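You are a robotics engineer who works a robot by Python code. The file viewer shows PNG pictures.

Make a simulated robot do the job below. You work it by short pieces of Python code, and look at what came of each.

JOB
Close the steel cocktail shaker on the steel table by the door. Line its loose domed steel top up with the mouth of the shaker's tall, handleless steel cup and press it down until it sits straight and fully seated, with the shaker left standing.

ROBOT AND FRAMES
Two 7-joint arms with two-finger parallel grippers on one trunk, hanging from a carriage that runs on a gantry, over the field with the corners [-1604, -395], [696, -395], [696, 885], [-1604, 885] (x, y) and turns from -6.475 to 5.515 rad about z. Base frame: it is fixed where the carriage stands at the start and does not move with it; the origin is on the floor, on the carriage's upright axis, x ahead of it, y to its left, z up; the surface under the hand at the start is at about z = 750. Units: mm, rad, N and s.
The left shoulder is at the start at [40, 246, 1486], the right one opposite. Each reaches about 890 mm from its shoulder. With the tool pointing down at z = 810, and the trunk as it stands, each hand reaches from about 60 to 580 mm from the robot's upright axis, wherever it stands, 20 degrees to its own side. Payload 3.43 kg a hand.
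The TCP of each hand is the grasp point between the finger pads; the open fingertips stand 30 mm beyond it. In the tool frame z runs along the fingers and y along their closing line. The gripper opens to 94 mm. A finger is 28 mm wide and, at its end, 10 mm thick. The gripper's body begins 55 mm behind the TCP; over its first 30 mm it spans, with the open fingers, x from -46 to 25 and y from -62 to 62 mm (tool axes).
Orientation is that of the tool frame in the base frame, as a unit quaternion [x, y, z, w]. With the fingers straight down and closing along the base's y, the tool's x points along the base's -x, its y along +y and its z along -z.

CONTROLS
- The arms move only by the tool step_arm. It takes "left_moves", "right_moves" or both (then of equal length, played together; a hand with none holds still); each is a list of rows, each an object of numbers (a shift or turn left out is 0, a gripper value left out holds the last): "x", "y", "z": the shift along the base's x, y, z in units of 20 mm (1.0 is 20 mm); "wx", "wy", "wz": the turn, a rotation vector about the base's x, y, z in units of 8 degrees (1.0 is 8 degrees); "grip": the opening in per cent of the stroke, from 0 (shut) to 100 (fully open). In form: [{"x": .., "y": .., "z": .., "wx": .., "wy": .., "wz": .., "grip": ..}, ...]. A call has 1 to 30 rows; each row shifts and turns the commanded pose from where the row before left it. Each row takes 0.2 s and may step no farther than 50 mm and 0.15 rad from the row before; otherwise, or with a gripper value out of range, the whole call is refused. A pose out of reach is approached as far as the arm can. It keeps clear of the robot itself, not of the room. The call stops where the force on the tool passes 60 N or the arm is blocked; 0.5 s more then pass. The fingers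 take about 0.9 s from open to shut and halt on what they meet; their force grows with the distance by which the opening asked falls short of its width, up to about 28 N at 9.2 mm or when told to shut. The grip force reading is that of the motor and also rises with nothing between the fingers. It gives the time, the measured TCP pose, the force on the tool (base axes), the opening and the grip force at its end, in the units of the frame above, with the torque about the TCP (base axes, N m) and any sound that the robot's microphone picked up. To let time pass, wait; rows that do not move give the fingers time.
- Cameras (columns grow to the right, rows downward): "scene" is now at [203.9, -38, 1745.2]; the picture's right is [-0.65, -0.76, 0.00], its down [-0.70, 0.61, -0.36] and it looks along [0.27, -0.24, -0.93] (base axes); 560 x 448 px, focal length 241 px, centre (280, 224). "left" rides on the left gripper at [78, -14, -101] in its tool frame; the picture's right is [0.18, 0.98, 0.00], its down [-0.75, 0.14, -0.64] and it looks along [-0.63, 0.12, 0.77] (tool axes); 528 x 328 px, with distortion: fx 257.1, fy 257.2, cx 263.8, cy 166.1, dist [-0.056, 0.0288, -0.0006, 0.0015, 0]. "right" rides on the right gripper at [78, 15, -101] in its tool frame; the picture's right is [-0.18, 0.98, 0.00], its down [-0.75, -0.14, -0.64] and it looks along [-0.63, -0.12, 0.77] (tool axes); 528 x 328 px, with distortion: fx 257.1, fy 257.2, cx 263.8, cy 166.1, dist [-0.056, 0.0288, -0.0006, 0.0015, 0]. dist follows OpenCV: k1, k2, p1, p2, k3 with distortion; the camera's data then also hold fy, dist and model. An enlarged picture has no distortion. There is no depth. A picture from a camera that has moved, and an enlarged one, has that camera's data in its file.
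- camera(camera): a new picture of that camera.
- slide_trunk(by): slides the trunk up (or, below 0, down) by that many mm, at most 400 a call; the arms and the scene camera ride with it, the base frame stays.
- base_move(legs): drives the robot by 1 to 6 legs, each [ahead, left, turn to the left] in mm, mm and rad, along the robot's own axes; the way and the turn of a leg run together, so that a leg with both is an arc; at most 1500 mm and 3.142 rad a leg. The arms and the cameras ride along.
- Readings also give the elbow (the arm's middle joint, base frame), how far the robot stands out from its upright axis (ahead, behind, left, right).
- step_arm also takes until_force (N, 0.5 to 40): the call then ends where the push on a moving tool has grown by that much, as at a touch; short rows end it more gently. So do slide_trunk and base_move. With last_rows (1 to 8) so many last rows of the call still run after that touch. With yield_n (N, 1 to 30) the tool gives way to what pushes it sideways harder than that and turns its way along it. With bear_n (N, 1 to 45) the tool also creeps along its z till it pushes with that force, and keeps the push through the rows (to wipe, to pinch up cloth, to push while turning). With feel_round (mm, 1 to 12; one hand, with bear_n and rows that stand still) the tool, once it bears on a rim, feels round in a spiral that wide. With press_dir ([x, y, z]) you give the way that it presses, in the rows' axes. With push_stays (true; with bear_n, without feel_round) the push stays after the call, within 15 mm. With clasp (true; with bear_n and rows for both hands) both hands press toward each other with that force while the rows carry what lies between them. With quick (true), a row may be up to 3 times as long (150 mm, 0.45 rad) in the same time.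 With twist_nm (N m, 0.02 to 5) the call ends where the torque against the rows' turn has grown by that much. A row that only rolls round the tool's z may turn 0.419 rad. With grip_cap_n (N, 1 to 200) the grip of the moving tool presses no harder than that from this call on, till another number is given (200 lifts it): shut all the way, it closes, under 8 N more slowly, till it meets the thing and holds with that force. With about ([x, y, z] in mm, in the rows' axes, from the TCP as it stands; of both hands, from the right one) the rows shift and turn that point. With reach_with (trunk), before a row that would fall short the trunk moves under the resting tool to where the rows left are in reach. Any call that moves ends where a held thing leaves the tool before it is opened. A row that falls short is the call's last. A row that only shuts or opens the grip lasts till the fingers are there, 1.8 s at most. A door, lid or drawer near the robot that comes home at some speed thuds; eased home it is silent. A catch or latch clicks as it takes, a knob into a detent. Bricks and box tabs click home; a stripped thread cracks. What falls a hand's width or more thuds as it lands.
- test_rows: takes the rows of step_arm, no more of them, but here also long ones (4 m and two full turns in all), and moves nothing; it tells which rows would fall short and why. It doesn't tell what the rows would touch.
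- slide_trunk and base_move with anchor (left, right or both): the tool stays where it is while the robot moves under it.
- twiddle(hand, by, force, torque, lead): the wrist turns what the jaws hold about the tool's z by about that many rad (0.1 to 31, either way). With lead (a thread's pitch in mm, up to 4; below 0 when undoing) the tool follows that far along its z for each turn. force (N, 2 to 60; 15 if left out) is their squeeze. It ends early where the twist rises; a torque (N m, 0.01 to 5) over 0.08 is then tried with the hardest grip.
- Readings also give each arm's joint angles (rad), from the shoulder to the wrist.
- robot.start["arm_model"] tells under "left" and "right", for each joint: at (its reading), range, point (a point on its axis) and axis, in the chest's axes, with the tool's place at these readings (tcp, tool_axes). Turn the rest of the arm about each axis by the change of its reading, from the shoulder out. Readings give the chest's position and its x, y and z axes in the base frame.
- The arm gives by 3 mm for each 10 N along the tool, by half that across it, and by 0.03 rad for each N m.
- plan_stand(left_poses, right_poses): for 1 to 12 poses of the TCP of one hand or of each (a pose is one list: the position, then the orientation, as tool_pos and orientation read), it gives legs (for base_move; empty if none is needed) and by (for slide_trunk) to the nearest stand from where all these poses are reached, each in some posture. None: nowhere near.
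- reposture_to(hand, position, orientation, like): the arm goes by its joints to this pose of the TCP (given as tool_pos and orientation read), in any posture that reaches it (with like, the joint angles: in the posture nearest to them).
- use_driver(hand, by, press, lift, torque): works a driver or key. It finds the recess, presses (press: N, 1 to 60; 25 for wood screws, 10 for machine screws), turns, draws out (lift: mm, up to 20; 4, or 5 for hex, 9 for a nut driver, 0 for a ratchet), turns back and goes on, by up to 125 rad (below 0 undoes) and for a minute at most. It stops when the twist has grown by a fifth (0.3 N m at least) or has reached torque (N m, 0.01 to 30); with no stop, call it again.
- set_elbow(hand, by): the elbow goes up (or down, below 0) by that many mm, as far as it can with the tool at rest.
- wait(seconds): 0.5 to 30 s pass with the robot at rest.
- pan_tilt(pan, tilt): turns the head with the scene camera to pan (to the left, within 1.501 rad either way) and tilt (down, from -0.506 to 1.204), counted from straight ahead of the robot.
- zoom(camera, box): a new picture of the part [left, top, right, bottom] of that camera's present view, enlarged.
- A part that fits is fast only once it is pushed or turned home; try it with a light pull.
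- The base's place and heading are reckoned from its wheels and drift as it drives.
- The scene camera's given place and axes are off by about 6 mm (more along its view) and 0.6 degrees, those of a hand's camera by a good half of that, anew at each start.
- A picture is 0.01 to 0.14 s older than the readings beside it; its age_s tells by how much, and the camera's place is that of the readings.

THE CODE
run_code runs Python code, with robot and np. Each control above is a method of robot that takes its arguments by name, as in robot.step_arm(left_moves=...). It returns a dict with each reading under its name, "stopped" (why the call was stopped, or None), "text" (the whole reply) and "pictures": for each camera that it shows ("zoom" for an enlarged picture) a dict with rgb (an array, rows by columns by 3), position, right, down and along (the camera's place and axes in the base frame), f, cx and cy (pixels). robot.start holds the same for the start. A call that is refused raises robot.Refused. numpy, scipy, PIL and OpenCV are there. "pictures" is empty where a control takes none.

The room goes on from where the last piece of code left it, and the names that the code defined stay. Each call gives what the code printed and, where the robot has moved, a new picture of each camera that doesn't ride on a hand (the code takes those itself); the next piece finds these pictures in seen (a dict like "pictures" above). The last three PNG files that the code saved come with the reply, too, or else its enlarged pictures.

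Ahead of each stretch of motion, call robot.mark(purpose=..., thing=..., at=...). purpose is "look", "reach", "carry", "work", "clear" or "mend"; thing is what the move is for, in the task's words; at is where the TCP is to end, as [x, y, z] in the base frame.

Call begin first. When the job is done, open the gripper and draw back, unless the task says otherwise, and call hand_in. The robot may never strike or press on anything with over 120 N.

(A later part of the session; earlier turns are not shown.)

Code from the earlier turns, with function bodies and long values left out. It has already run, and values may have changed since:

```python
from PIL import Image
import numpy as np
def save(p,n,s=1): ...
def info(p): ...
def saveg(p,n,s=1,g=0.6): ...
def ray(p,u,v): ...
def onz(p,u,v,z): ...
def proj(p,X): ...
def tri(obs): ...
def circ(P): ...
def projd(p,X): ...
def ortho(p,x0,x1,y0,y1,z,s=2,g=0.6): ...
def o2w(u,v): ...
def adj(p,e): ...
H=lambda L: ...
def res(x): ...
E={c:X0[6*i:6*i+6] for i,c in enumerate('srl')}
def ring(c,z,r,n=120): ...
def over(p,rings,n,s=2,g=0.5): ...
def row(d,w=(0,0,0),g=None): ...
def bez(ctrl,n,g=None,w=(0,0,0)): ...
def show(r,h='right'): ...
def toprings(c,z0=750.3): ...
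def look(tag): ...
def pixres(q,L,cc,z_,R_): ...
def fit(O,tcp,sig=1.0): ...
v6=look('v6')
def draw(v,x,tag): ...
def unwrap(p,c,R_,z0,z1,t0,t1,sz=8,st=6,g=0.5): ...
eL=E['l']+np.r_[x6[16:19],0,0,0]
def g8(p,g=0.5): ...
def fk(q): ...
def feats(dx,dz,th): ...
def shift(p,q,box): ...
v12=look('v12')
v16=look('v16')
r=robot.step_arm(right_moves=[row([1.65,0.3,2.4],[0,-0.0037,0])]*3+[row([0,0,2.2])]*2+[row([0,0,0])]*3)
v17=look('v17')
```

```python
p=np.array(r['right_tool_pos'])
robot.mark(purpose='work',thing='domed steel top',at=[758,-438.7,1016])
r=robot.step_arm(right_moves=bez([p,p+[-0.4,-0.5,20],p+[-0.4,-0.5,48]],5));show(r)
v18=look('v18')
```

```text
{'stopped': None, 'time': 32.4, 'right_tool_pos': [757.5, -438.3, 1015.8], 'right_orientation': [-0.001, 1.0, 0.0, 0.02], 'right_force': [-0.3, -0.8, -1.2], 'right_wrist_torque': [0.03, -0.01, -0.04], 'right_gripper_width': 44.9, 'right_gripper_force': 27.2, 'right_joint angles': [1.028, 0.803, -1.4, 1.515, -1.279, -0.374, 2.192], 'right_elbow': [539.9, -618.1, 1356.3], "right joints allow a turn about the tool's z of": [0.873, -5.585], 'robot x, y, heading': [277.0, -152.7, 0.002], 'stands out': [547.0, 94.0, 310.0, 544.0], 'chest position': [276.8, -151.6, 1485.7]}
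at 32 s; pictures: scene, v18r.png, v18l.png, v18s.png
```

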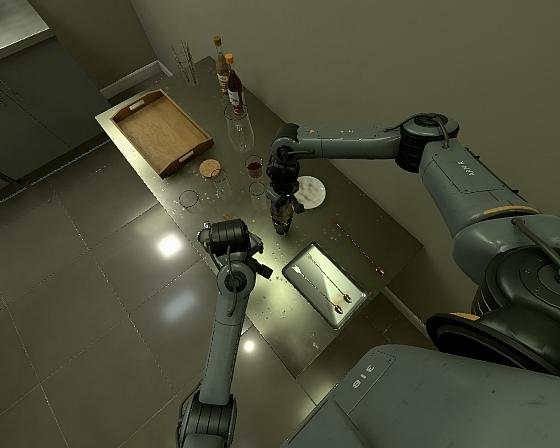

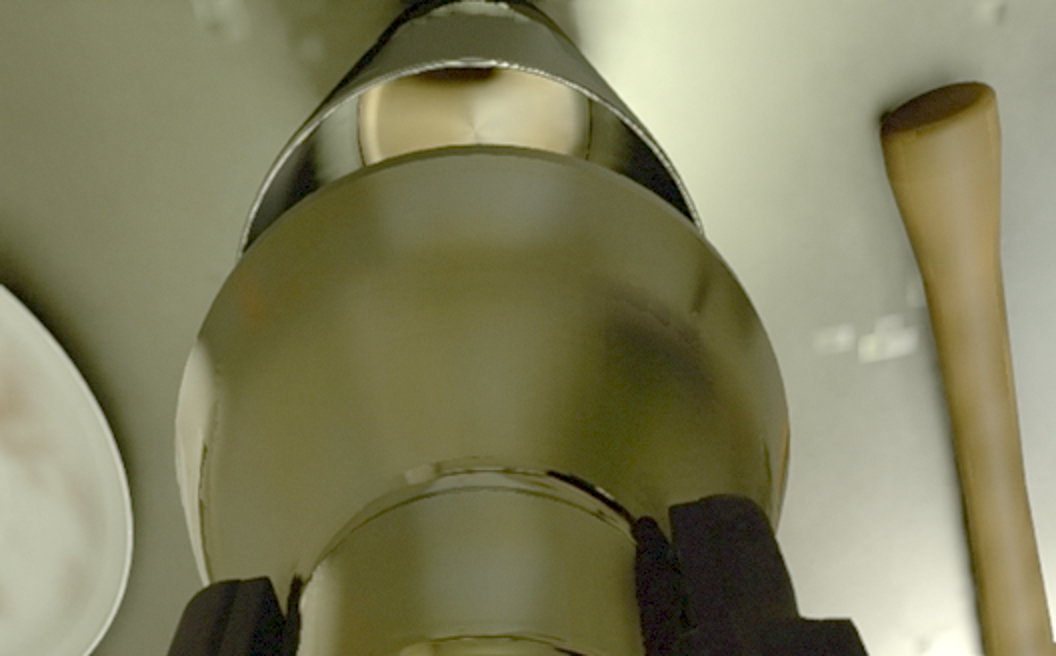

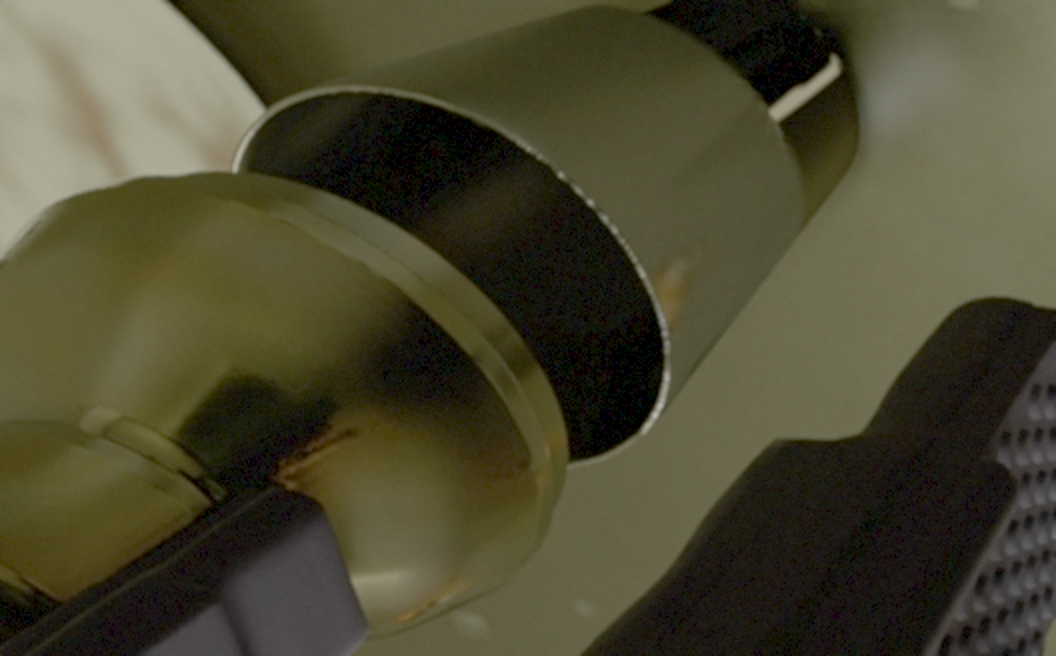

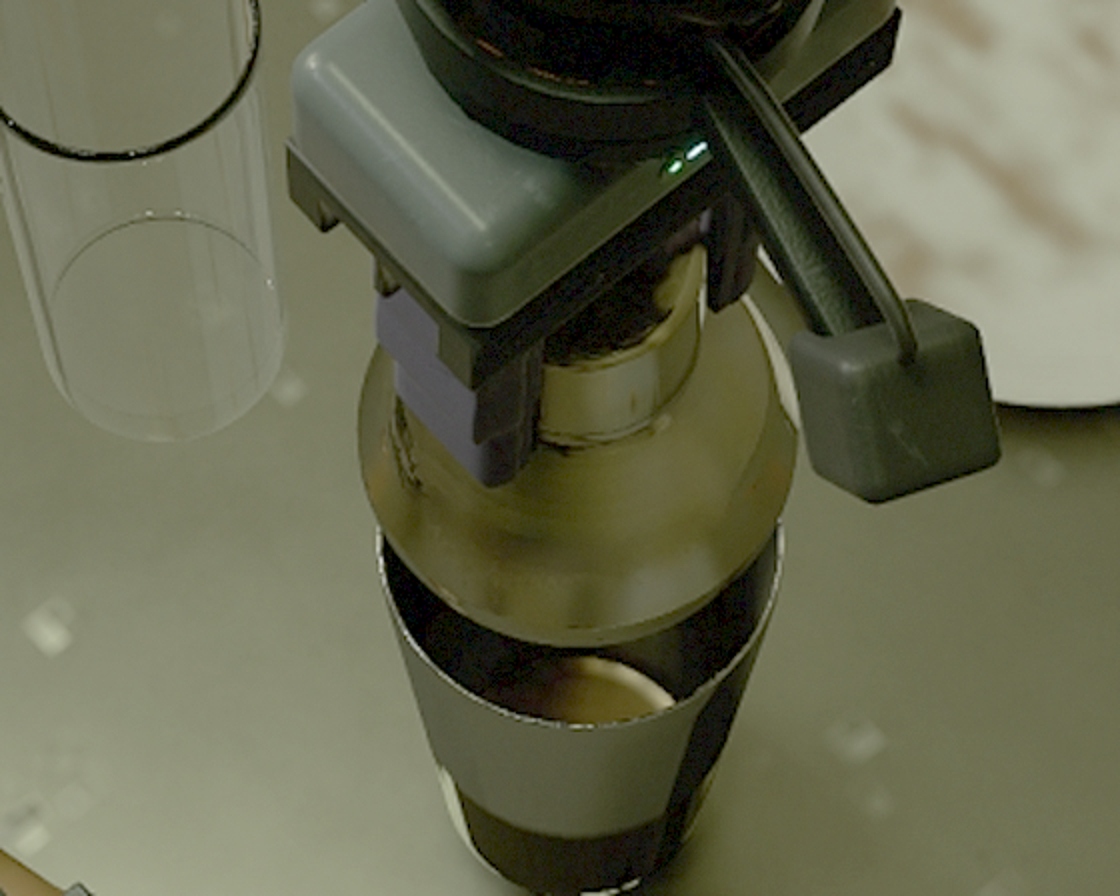

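```python
a,b,c=v18
O18={'rim':[('r',a,H([(243,245),(258,198),(285,153),(325,110),(370,83),(420,68),(475,63),(530,70),(580,90),(625,122),(665,165),(698,222)])),
('l',b,H([(237,165),(246,138),(270,110),(310,93),(355,89),(420,98),(480,120),(538,155),(590,202),(628,249),(655,299),(668,356),(662,404),(645,431),(612,452),(575,464)])),
('s',c,H([(379,550),(400,626),(442,676),(500,710),(582,726),(660,711),(720,672),(762,615),(779,560)]))],
'fl':[('r',a,H([(175,440),(190,360),(226,282),(270,228),(330,187),(483,153),(670,205),(718,251),(758,314),(782,380),(790,448)])),
('l',b,H([(65,200),(130,183),(270,210),(330,241),(400,289),(450,339),(500,405),(528,460),(538,505),(533,555)])),
('s',c,H([(358,428),(367,372),(369,497),(397,553),(797,438),(787,498),(782,362)]))],
'pl':[('r',a,H([(425,149),(483,145),(550,152)])),('l',b,H([(235,172),(300,184),(350,201),(400,228),(450,265),(500,314),(535,362),(558,410),(569,458)])),
('s',c,H([(462,616),(515,639),(582,648),(652,634),(712,601)]))]}
x18=fit(O18,r['right_tool_pos'])
off=x18[:2]-x18[4:6]
if np.abs(off).max()<3:
    p=np.array(r['right_tool_pos']);T=p+[off[0],off[1],-37]
    robot.mark(purpose='work',thing='domed steel top',at=[T[0],T[1],964])
    r=robot.step_arm(right_moves=bez([p,T+[0,0,18],T],5));show(r)
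    v19=look('v19')
else: draw(v18,x18,'18')
```

```text
cup [ 754.28 -438.99  893.49   41.  ] top [ 753.85 -437.32  951.18   42.32  934.41   38.96] offset [ 0.43 -1.66] cams [-1.2 -0.8 -0.5  0.   0.   0.  -1.5 -0.4  0.1] rms 1.43
sd off [np.float64(0.13), np.float64(0.11)]
{'stopped': None, 'time': 33.7, 'right_tool_pos': [758.0, -441.3, 978.1], 'right_orientation': [-0.001, 1.0, 0.0, 0.02], 'right_force': [-0.2, 0.3, -0.9], 'right_wrist_torque': [-0.02, 0.05, 0.05], 'right_gripper_width': 44.9, 'right_gripper_force': 27.1, 'right_joint angles': [0.997, 0.771, -1.452, 1.428, -1.176, -0.372, 2.124], 'right_elbow': [544.1, -612.3, 1343.7], "right joints allow a turn about the tool's z of": [1.047, -5.585], 'robot x, y, heading': [277.0, -152.7, 0.002], 'stands out': [544.0, 94.0, 310.0, 534.0], 'chest position': [276.8, -151.6, 1485.2]}
at 34 s; pictures: scene, v19r.png, v19l.png, v19s.png
```

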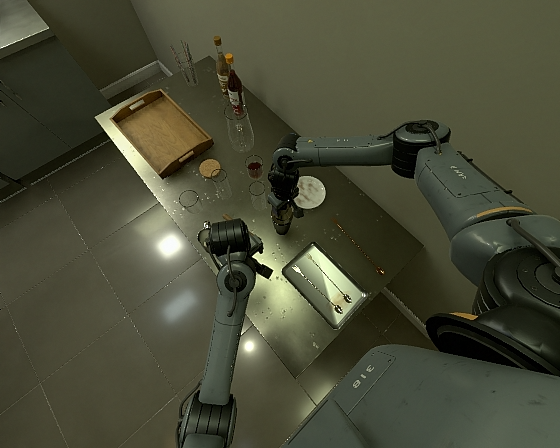

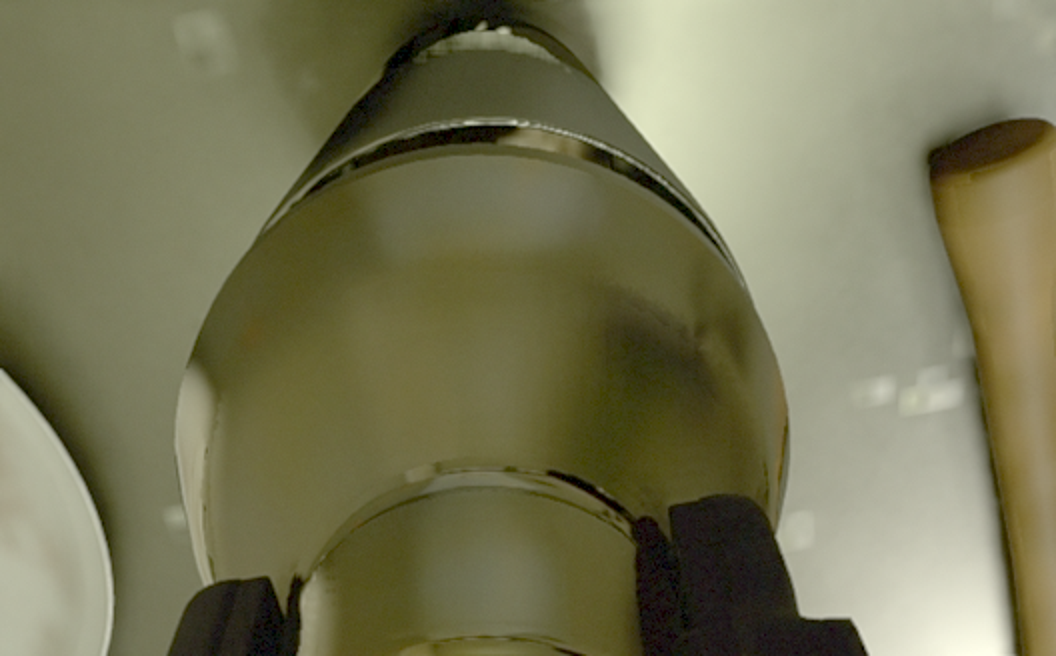

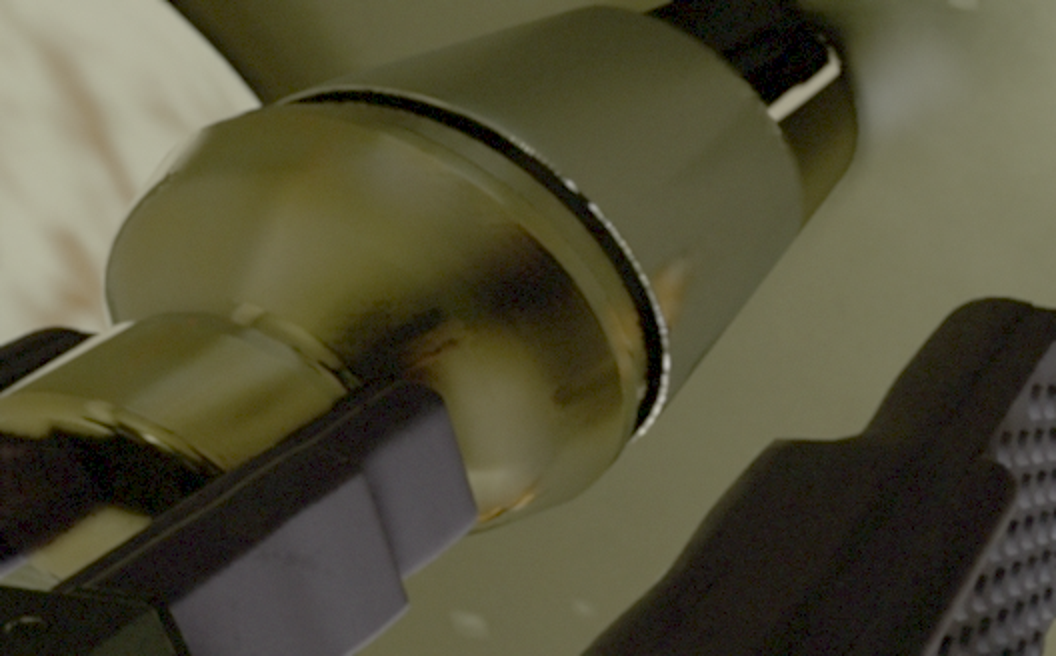

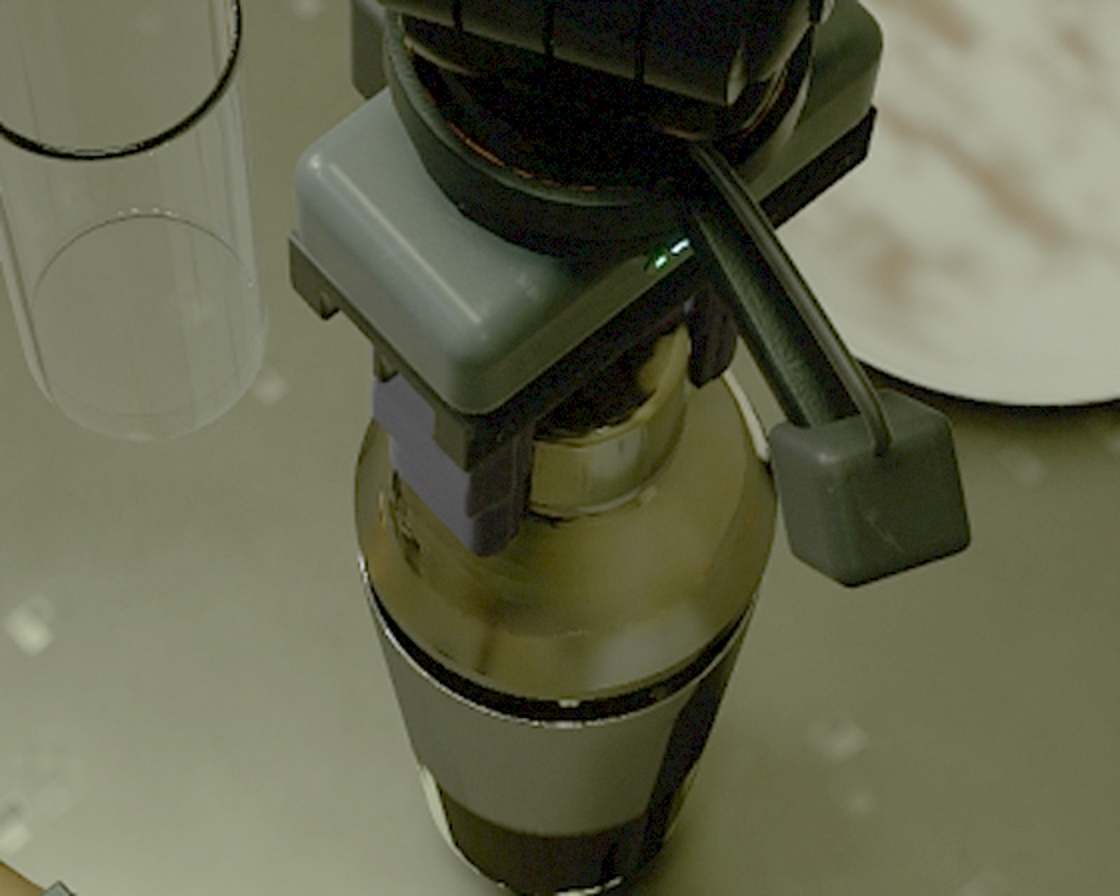

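```python
a,b,c=v19
O19={'rim':[('r',a,H([(268,226),(305,189),(350,157),(400,135),(450,124),(495,122),(550,129),(600,146),(650,174),(700,218),(732,262)])),
('l',b,H([(310,93),(355,89),(420,98),(480,120),(538,155),(590,202),(628,249),(655,299),(668,356),(662,404),(645,431)])),
('s',c,H([(362,566),(381,625),(423,675),(481,709),(563,725),(641,710),(701,671),(743,614)]))],
'fl':[('r',a,O18['fl'][0][2]),
('l',b,H([(208,127),(255,111),(345,114),(400,131),(470,169),(530,218),(587,287),(621,353),(630,403),(620,458)])),
('s',c,H([(354,495),(363,442),(365,562),(393,615),(777,505),(768,565),(760,435)]))],
'pl':[('r',a,O18['pl'][0][2]),('l',b,H([(345,101),(400,108),(450,125),(500,152),(550,191),(597,241),(631,294),(648,352),(645,398)])),
('s',c,H([(447,672),(507,698),(567,706),(637,694),(697,660)]))]}
x19=fit(O19,r['right_tool_pos']);draw(v19,x19,'19')
```

```text
cup [ 754.87 -439.44  892.46   41.37] top [ 754.76 -440.23  909.85   42.48  895.98   39.7 ] offset [0.11 0.79] cams [-1.5 -0.5 -0.7  0.   0.   0.  -1.6 -0.2 -0.2] rms 1.08
sd off [np.float64(0.14), np.float64(0.12)]
at 34 s; pictures: s19.png, r19.png, l19.png
```

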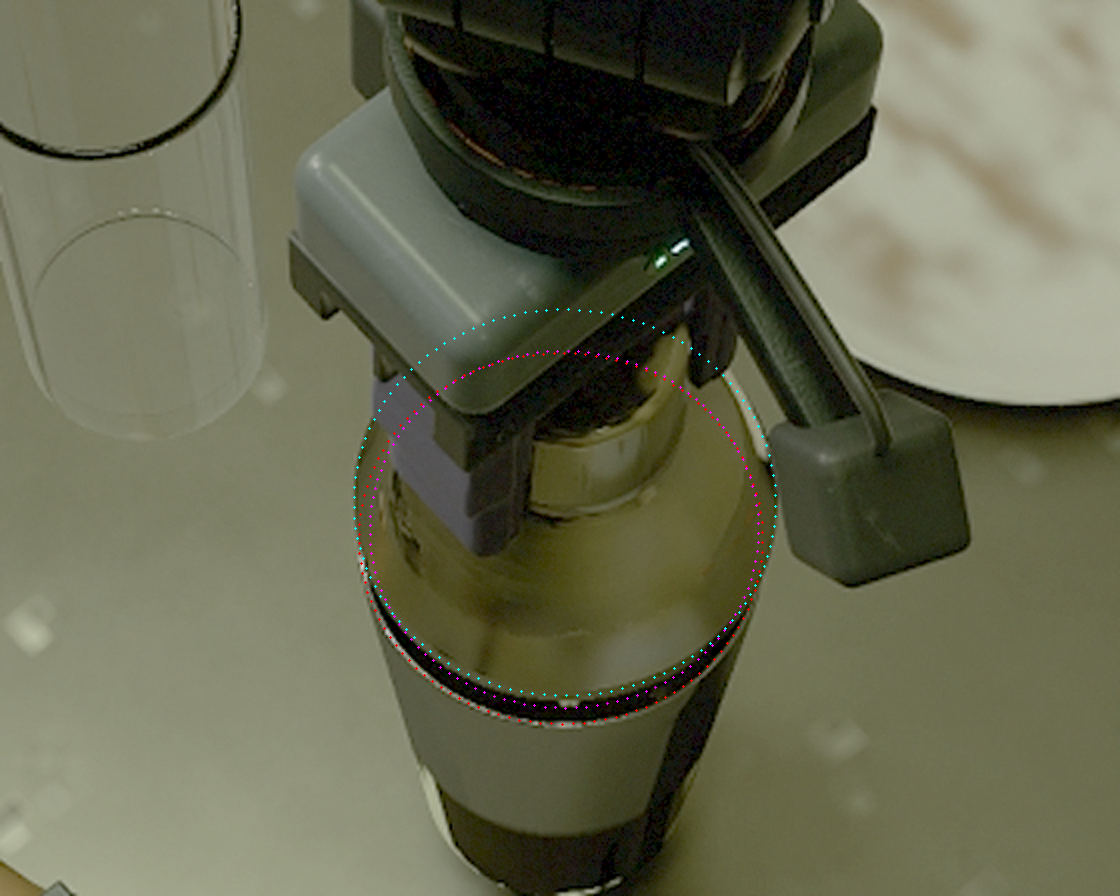

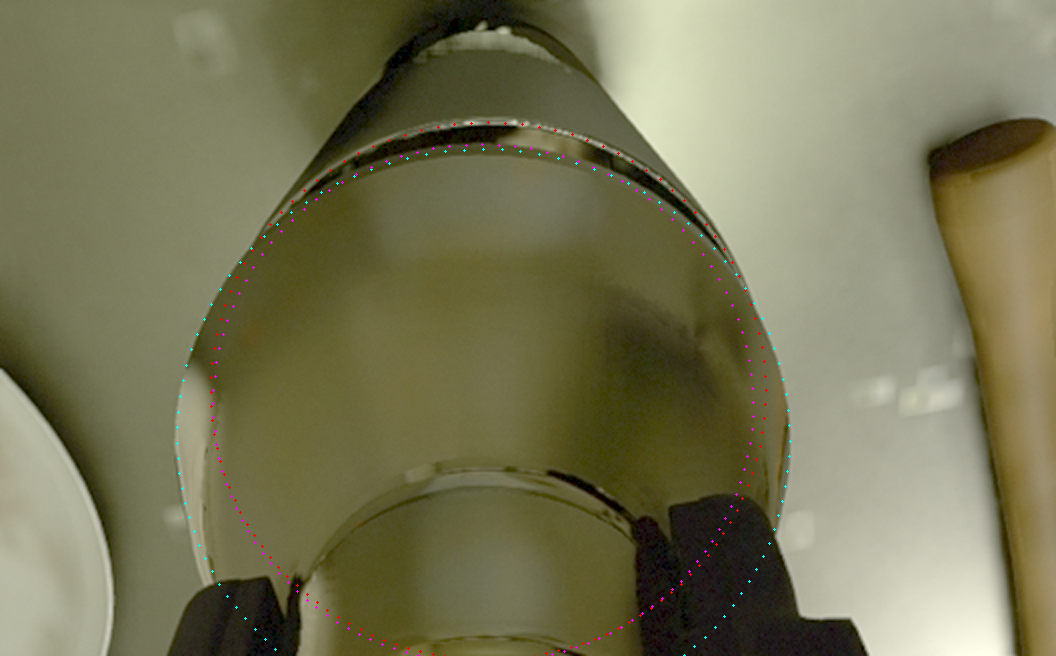

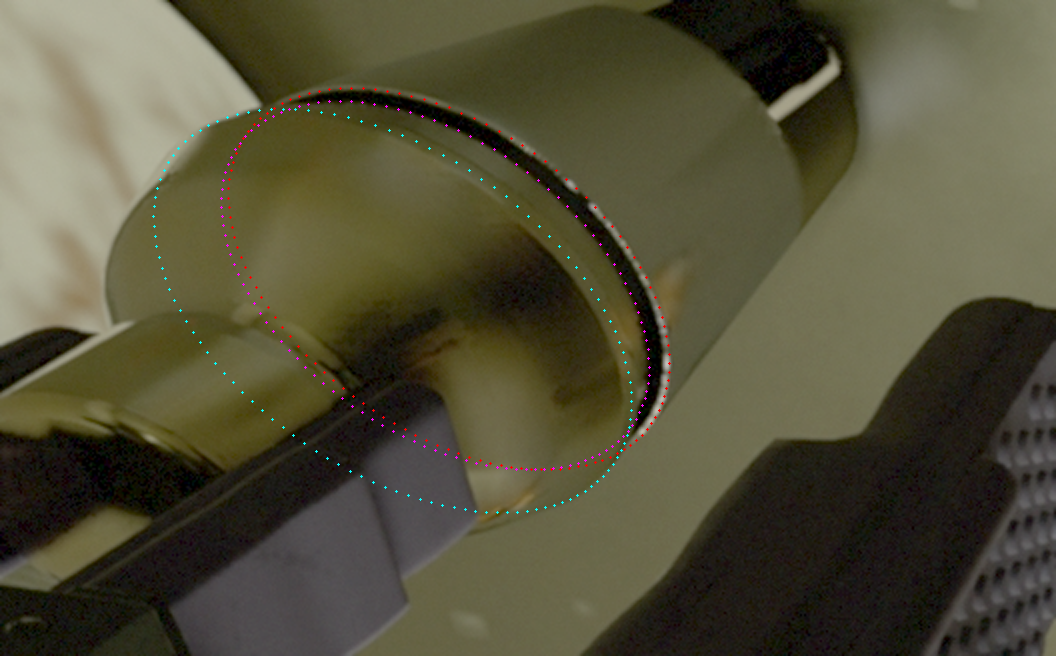

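```python
robot.mark(purpose='work',thing='domed steel top',at=[757.8,-440,964.5])
rows=[row([-0.2,0.7,-1.5]),row([0,0.1,-2])]+[row([0,0,-2.4])]*6
r=robot.step_arm(right_moves=rows,until_force=3);show(r)
v20=look('v20')
if r['right_tool_pos'][2]<966.5 and r['right_force'][2]<3:
    r=robot.step_arm(right_moves=[row([-9.8/8,0,-20.6/8],[0,0.016/8,0])]*8+[row([0,0,0])]*3);print(r['text'])
    v21=look('v21')
```

```text
{'stopped': "stopped in row 8 (right hand): the force on the tool changed by as much as was asked; the commanded pose now lies on the row's line, as far along as the tool got", 'time': 35.9, 'right_tool_pos': [757.8, -440.0, 964.3], 'right_orientation': [-0.001, 1.0, 0.0, 0.02], 'right_force': [-0.7, 0.2, 0.7], 'right_wrist_torque': [-0.02, 0.0, 0.01], 'right_gripper_width': 44.9, 'right_gripper_force': 27.4, 'right_joint angles': [0.979, 0.752, -1.457, 1.389, -1.148, -0.375, 2.101], 'right_elbow': [543.8, -606.9, 1338.2], "right joints allow a turn about the tool's z of": [1.047, -5.585], 'robot x, y, heading': [277.0, -152.7, 0.002], 'stands out': [543.0, 94.0, 310.0, 529.0], 'chest position': [276.9, -151.7, 1485.2]}
time: 38.2
left_tool_pos: [666.3, -215.4, 1096.7]
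left_orientation: [-0.001, 1.0, -0.001, 0.001]
left_force: [0.3, 0.0, 0.8]
left_mean force: [0.2, -0.09, 0.13]
left_wrist_torque: [0.0, 0.03, -0.01]
left_gripper_width: 93.9
left_gripper_force: 0.1
left_joint angles: [0.295, -0.106, -0.862, 1.705, 0.379, -2.004, 0.511]
left_elbow: [432.7, 33.9, 1170.2]
right_tool_pos: [757.4, -440.1, 964.2]
right_orientation: [-0.001, 1.0, 0.0, 0.02]
right_force: [0.8, -0.4, 43.7]
right_mean force: [0.13, 0.21, 44.56]
right_wrist_torque: [-0.11, 0.22, 0.01]
right_gripper_width: 44.8
right_gripper_force: 27.8
right_joint angles: [0.969, 0.756, -1.45, 1.4, -1.147, -0.382, 2.105]
right_elbow: [540.1, -610.1, 1336.0]
right joints allow a turn about the tool's z of: [1.047, -5.585]
trunk travel left (down, up): [-638.0, 143.0]
robot x, y, heading: [277.0, -152.7, 0.002]
stands out: [543.0, 94.0, 309.0, 531.0]
chest position: [277.8, -153.2, 1485.6]
chest axes: [[1.0, 0.0015, 0.0024], [-0.0015, 1.0, -0.0014], [-0.0024, 0.0014, 1.0]]
head pan, tilt: [-0.714, 1.201]
at 38 s; pictures: scene, v21r.png, v21l.png, v21s.png
```

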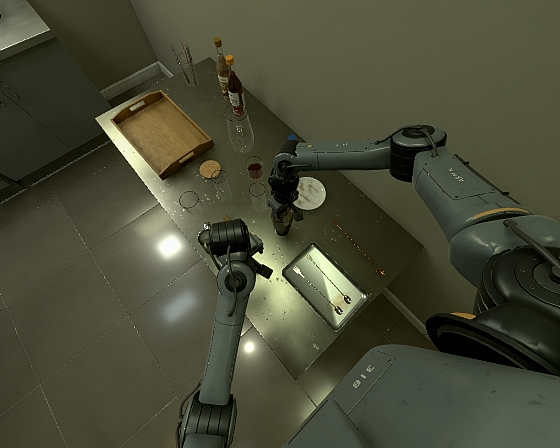

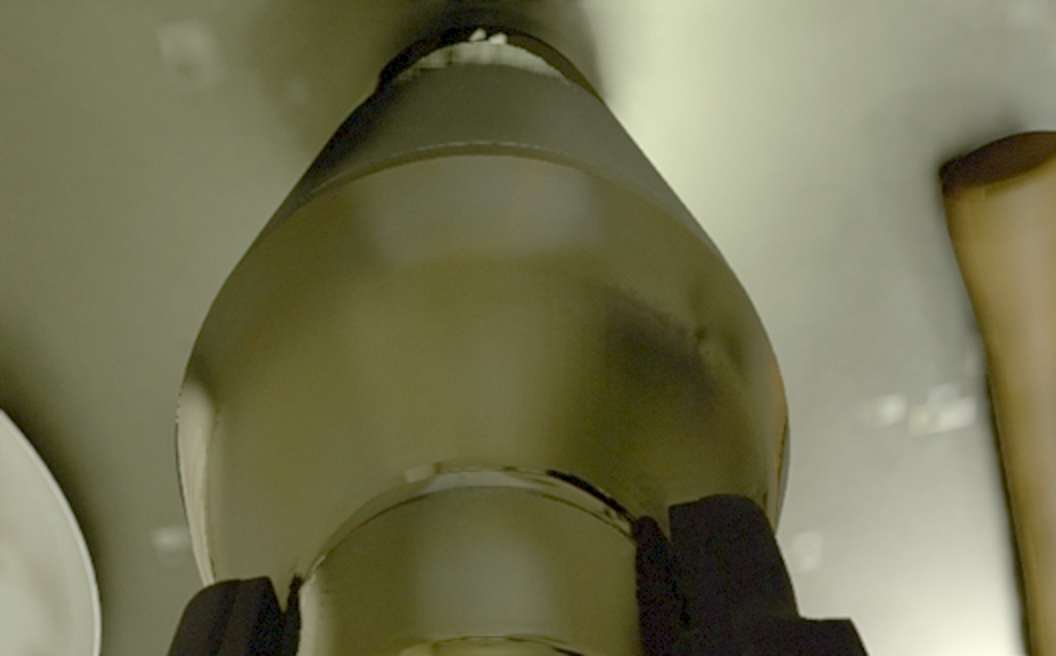

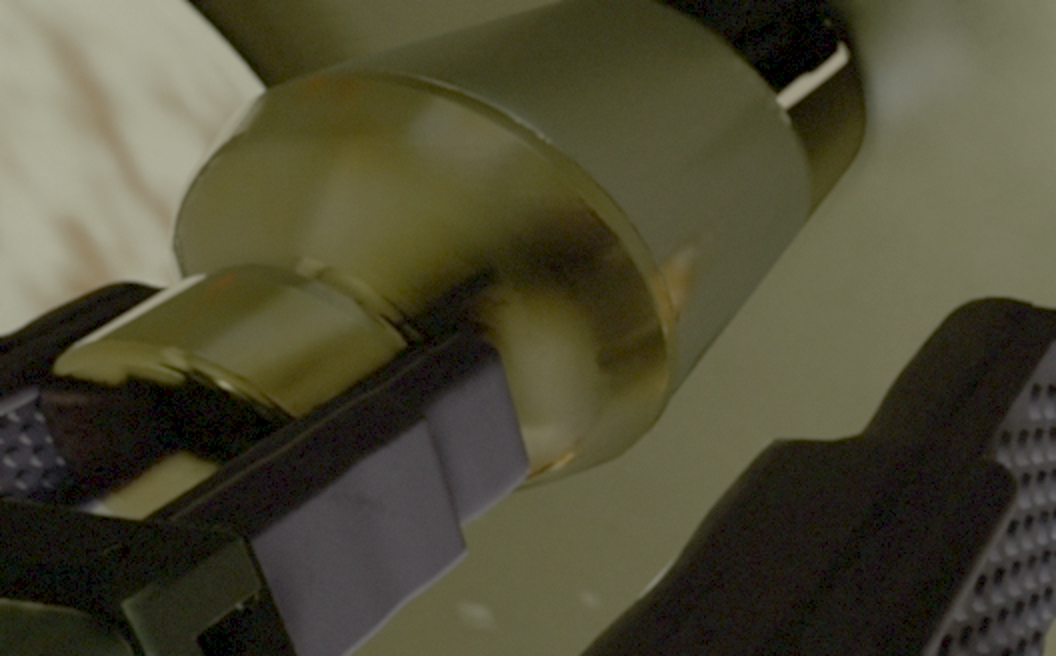

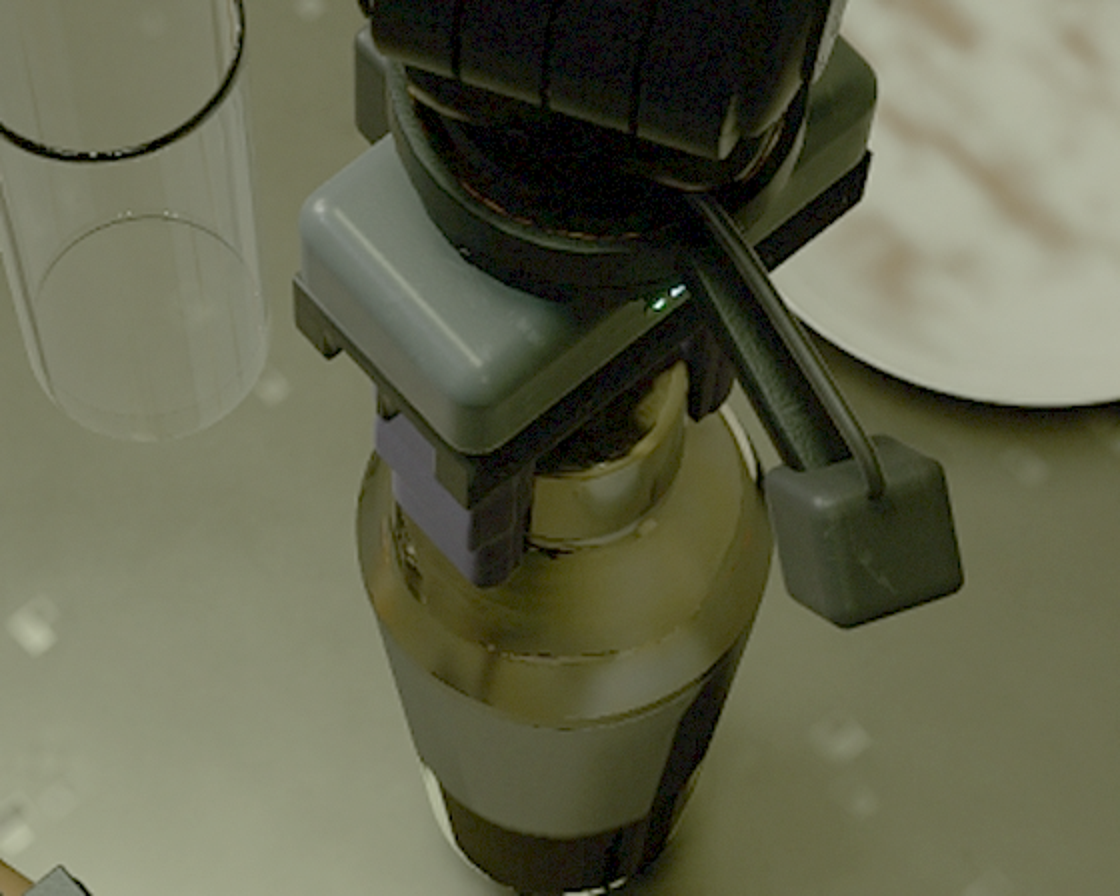

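```python
robot.mark(purpose='clear',thing='domed steel top',at=[735,-440,1085])
r=robot.step_arm(right_moves=[row([9.2/6,0,19.2/6],[0,-0.015/6,0])]*6+[row([0,0,0],g=100)]);show(r)
if r['stopped'] is None and r['right_gripper_width']>80:
    v22=look('v22')
    p=np.array(r['right_tool_pos'])
    r=robot.step_arm(right_moves=bez([p,p+[0,0,70],[735,-440,1085]],6,w=(0,0.04,0)));print(r['text'])
    f1=robot.zoom(camera='left',box=[0,20,150,130])['pictures']['zoom'];saveg(f1,'f1.png',2,0.5)
    f2=robot.zoom(camera='right',box=[190,10,340,130])['pictures']['zoom'];saveg(f2,'f2.png',2,0.5)
    f3=robot.zoom(camera='scene',box=[160,140,400,332])['pictures']['zoom'];saveg(f3,'f3.png',2,0.6)
```

```text
{'stopped': None, 'time': 40.3, 'right_tool_pos': [756.9, -440.3, 963.2], 'right_orientation': [-0.001, 1.0, 0.001, 0.02], 'right_force': [0.3, 0.0, 0.2], 'right_wrist_torque': [0.0, -0.03, 0.01], 'right_gripper_width': 94.0, 'right_gripper_force': 0.1, 'right_joint angles': [0.969, 0.754, -1.447, 1.389, -1.148, -0.379, 2.096], 'right_elbow': [539.8, -608.7, 1335.1], "right joints allow a turn about the tool's z of": [1.047, -5.585], 'robot x, y, heading': [277.0, -152.7, 0.002], 'stands out': [542.0, 94.0, 310.0, 529.0], 'chest position': [277.0, -152.3, 1485.2]}
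time: 42.0
left_tool_pos: [663.9, -213.2, 1096.7]
left_orientation: [-0.001, 1.0, -0.001, 0.0]
left_force: [-0.1, 0.3, -0.1]
left_wrist_torque: [-0.01, 0.01, 0.02]
left_gripper_width: 93.9
left_gripper_force: 0.1
left_joint angles: [0.295, -0.106, -0.862, 1.707, 0.379, -2.007, 0.511]
left_elbow: [433.9, 31.6, 1167.5]
right_tool_pos: [733.1, -439.6, 1085.4]
right_orientation: [0.0, 1.0, 0.001, 0.001]
right_force: [0.1, -0.2, 1.3]
right_wrist_torque: [-0.02, 0.01, -0.05]
right_gripper_width: 94.0
right_gripper_force: 0.0
right_joint angles: [1.302, 0.892, -1.621, 1.737, -1.337, -0.208, 2.398]
right_elbow: [547.6, -643.1, 1419.3]
right joints allow a turn about the tool's z of: [0.524, -5.585]
trunk travel left (down, up): [-638.0, 143.0]
robot x, y, heading: [277.0, -152.7, 0.002]
stands out: [529.0, 94.0, 310.0, 562.0]
chest position: [277.0, -152.3, 1485.0]
chest axes: [[1.0, 0.0015, 0.0], [-0.0015, 1.0, 0.0], [0.0, 0.0, 1.0]]
head pan, tilt: [-0.714, 1.201]
at 42 s; pictures: scene, f1.png, f2.png, f3.png
```

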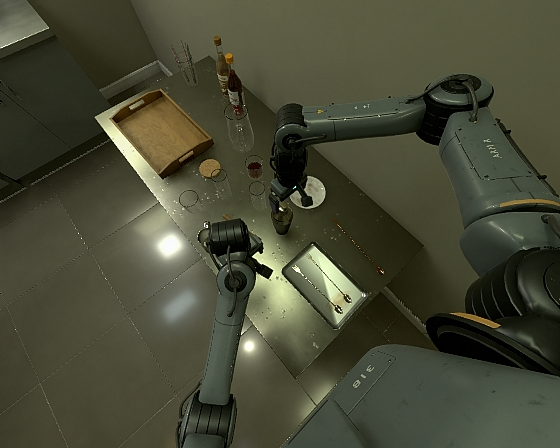

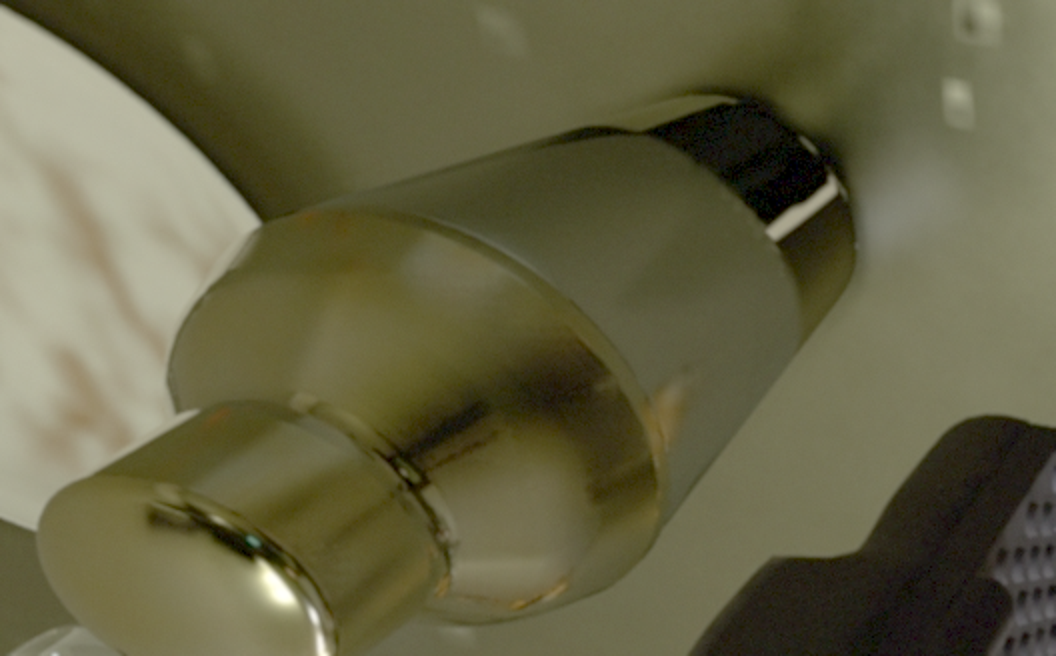

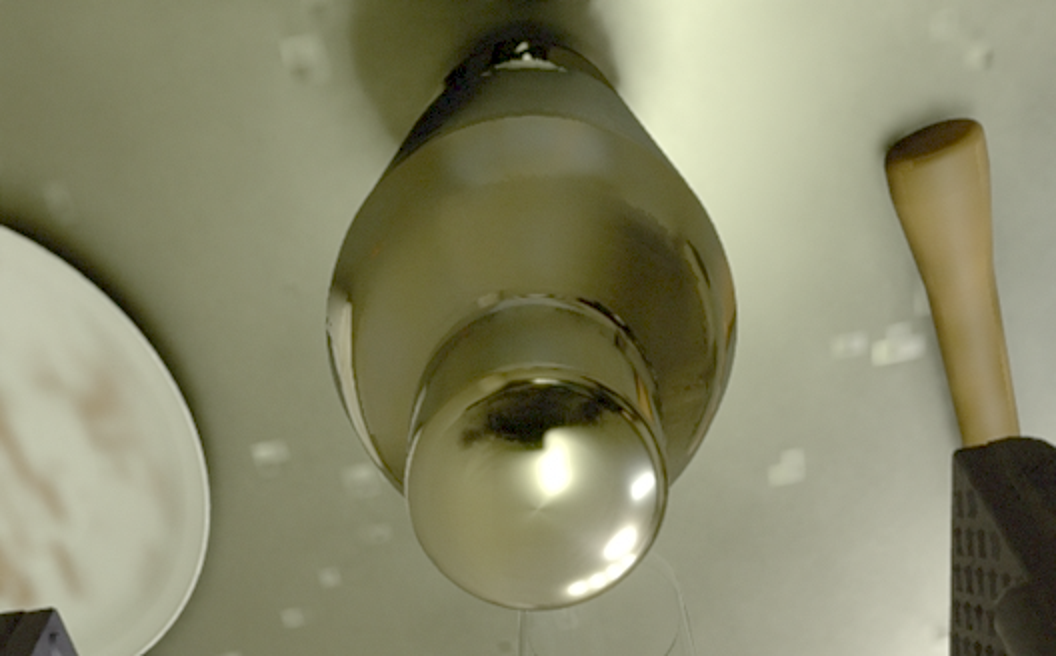

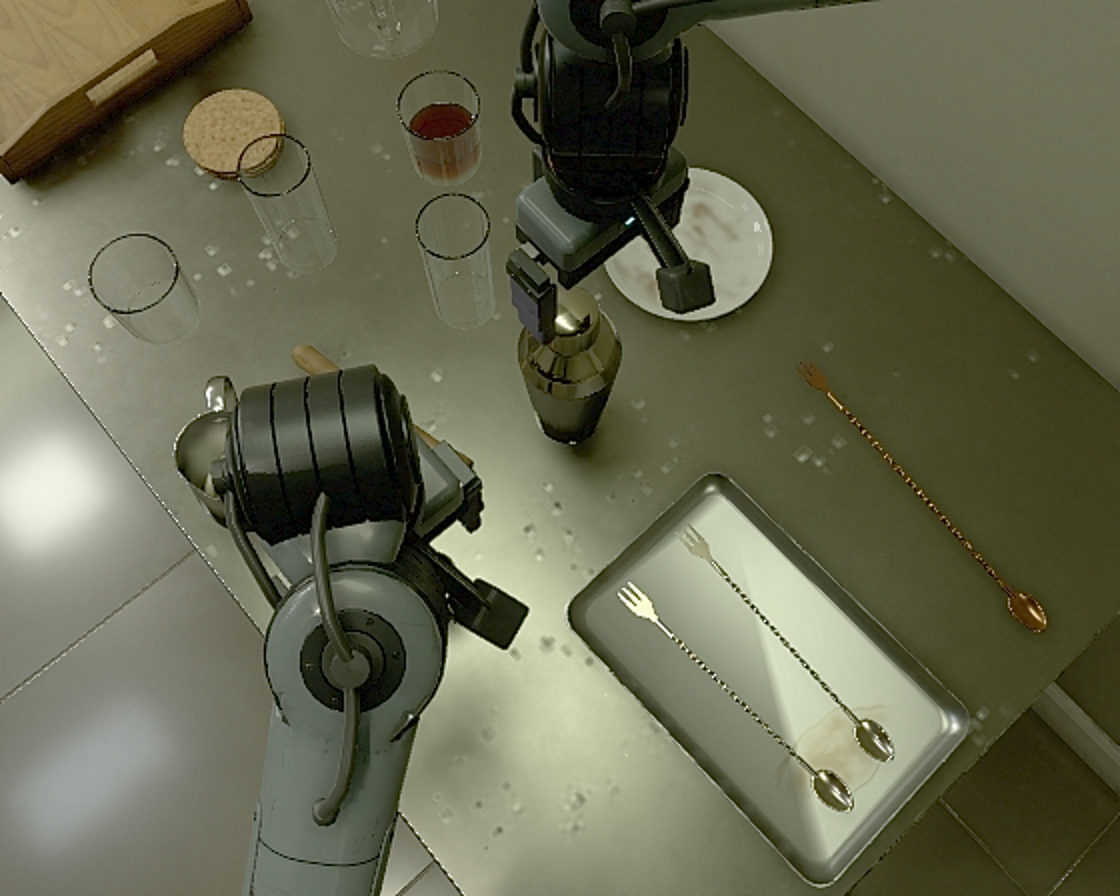

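```python
f2a=adj(f2,E['r'])
print('cap',circ([onz(f2a,u,v,892.5-10+88) for u,v in H([(406,495),(420,550),(470,595),(535,610),(600,592),(650,545),(668,490)])]))
print('flange',circ([onz(f2a,u,v,896) for u,v in H([(326,320),(337,255),(365,195),(335,385),(738,320),(728,255),(700,200),(730,380),(532,113)])]))
print('cup',x19[:3])
ims=[unwrap(adj(p_,eL),[755.2,-438.3],42.3,888,912,65,215) for p_ in (v17[1],v20[1],v22[1],f1)]
Image.fromarray(np.vstack(ims)).save('u.png')
saveg(robot.camera(camera='left')['pictures']['left'],'lf.png',2)
```

```text
cap (array([ 756.1, -439.8]), np.float64(22.1), array([-0.3,  0.3,  0.1,  0. , -0.2, -0.1,  0.2]))
flange (array([ 757. , -439.5]), np.float64(43.2), array([-0.2, -0.1,  0.4, -0. , -0. , -0. , -0.1,  0.2, -0.1]))
cup [ 754.8722 -439.4412  892.4555]
at 42 s; pictures: u.png, lf.png
```

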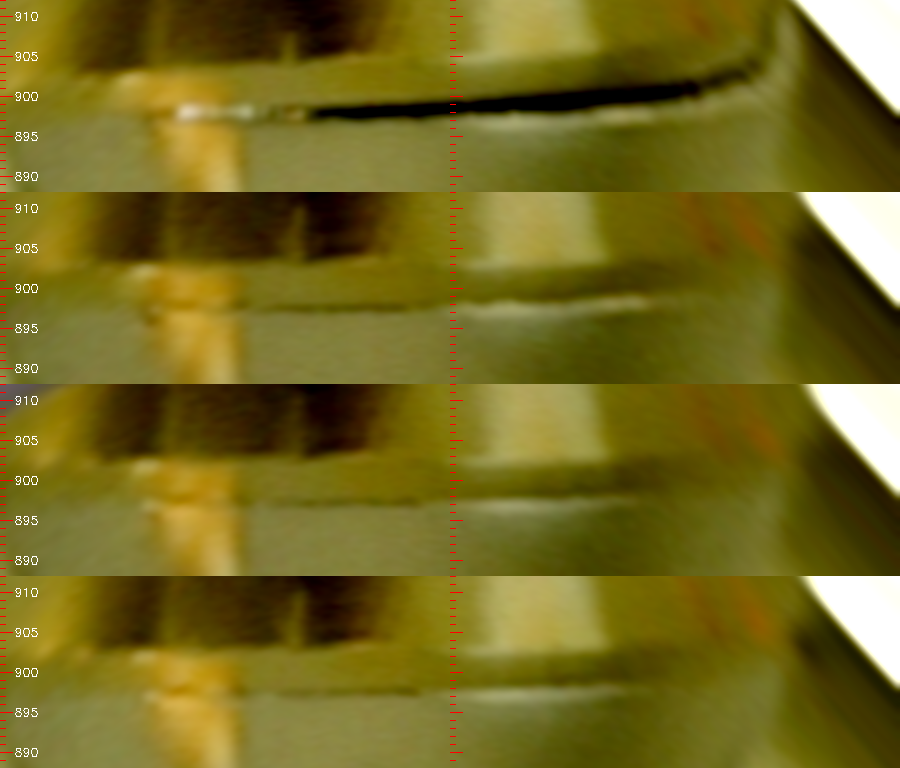

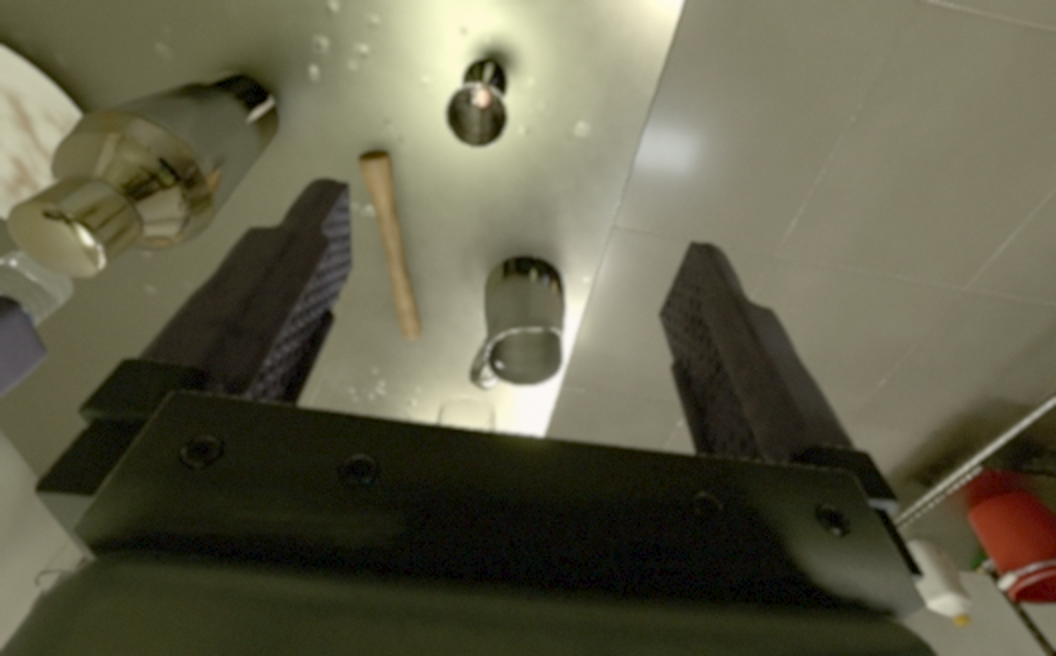

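Request:
hand_in()

```text
Handed in.
```

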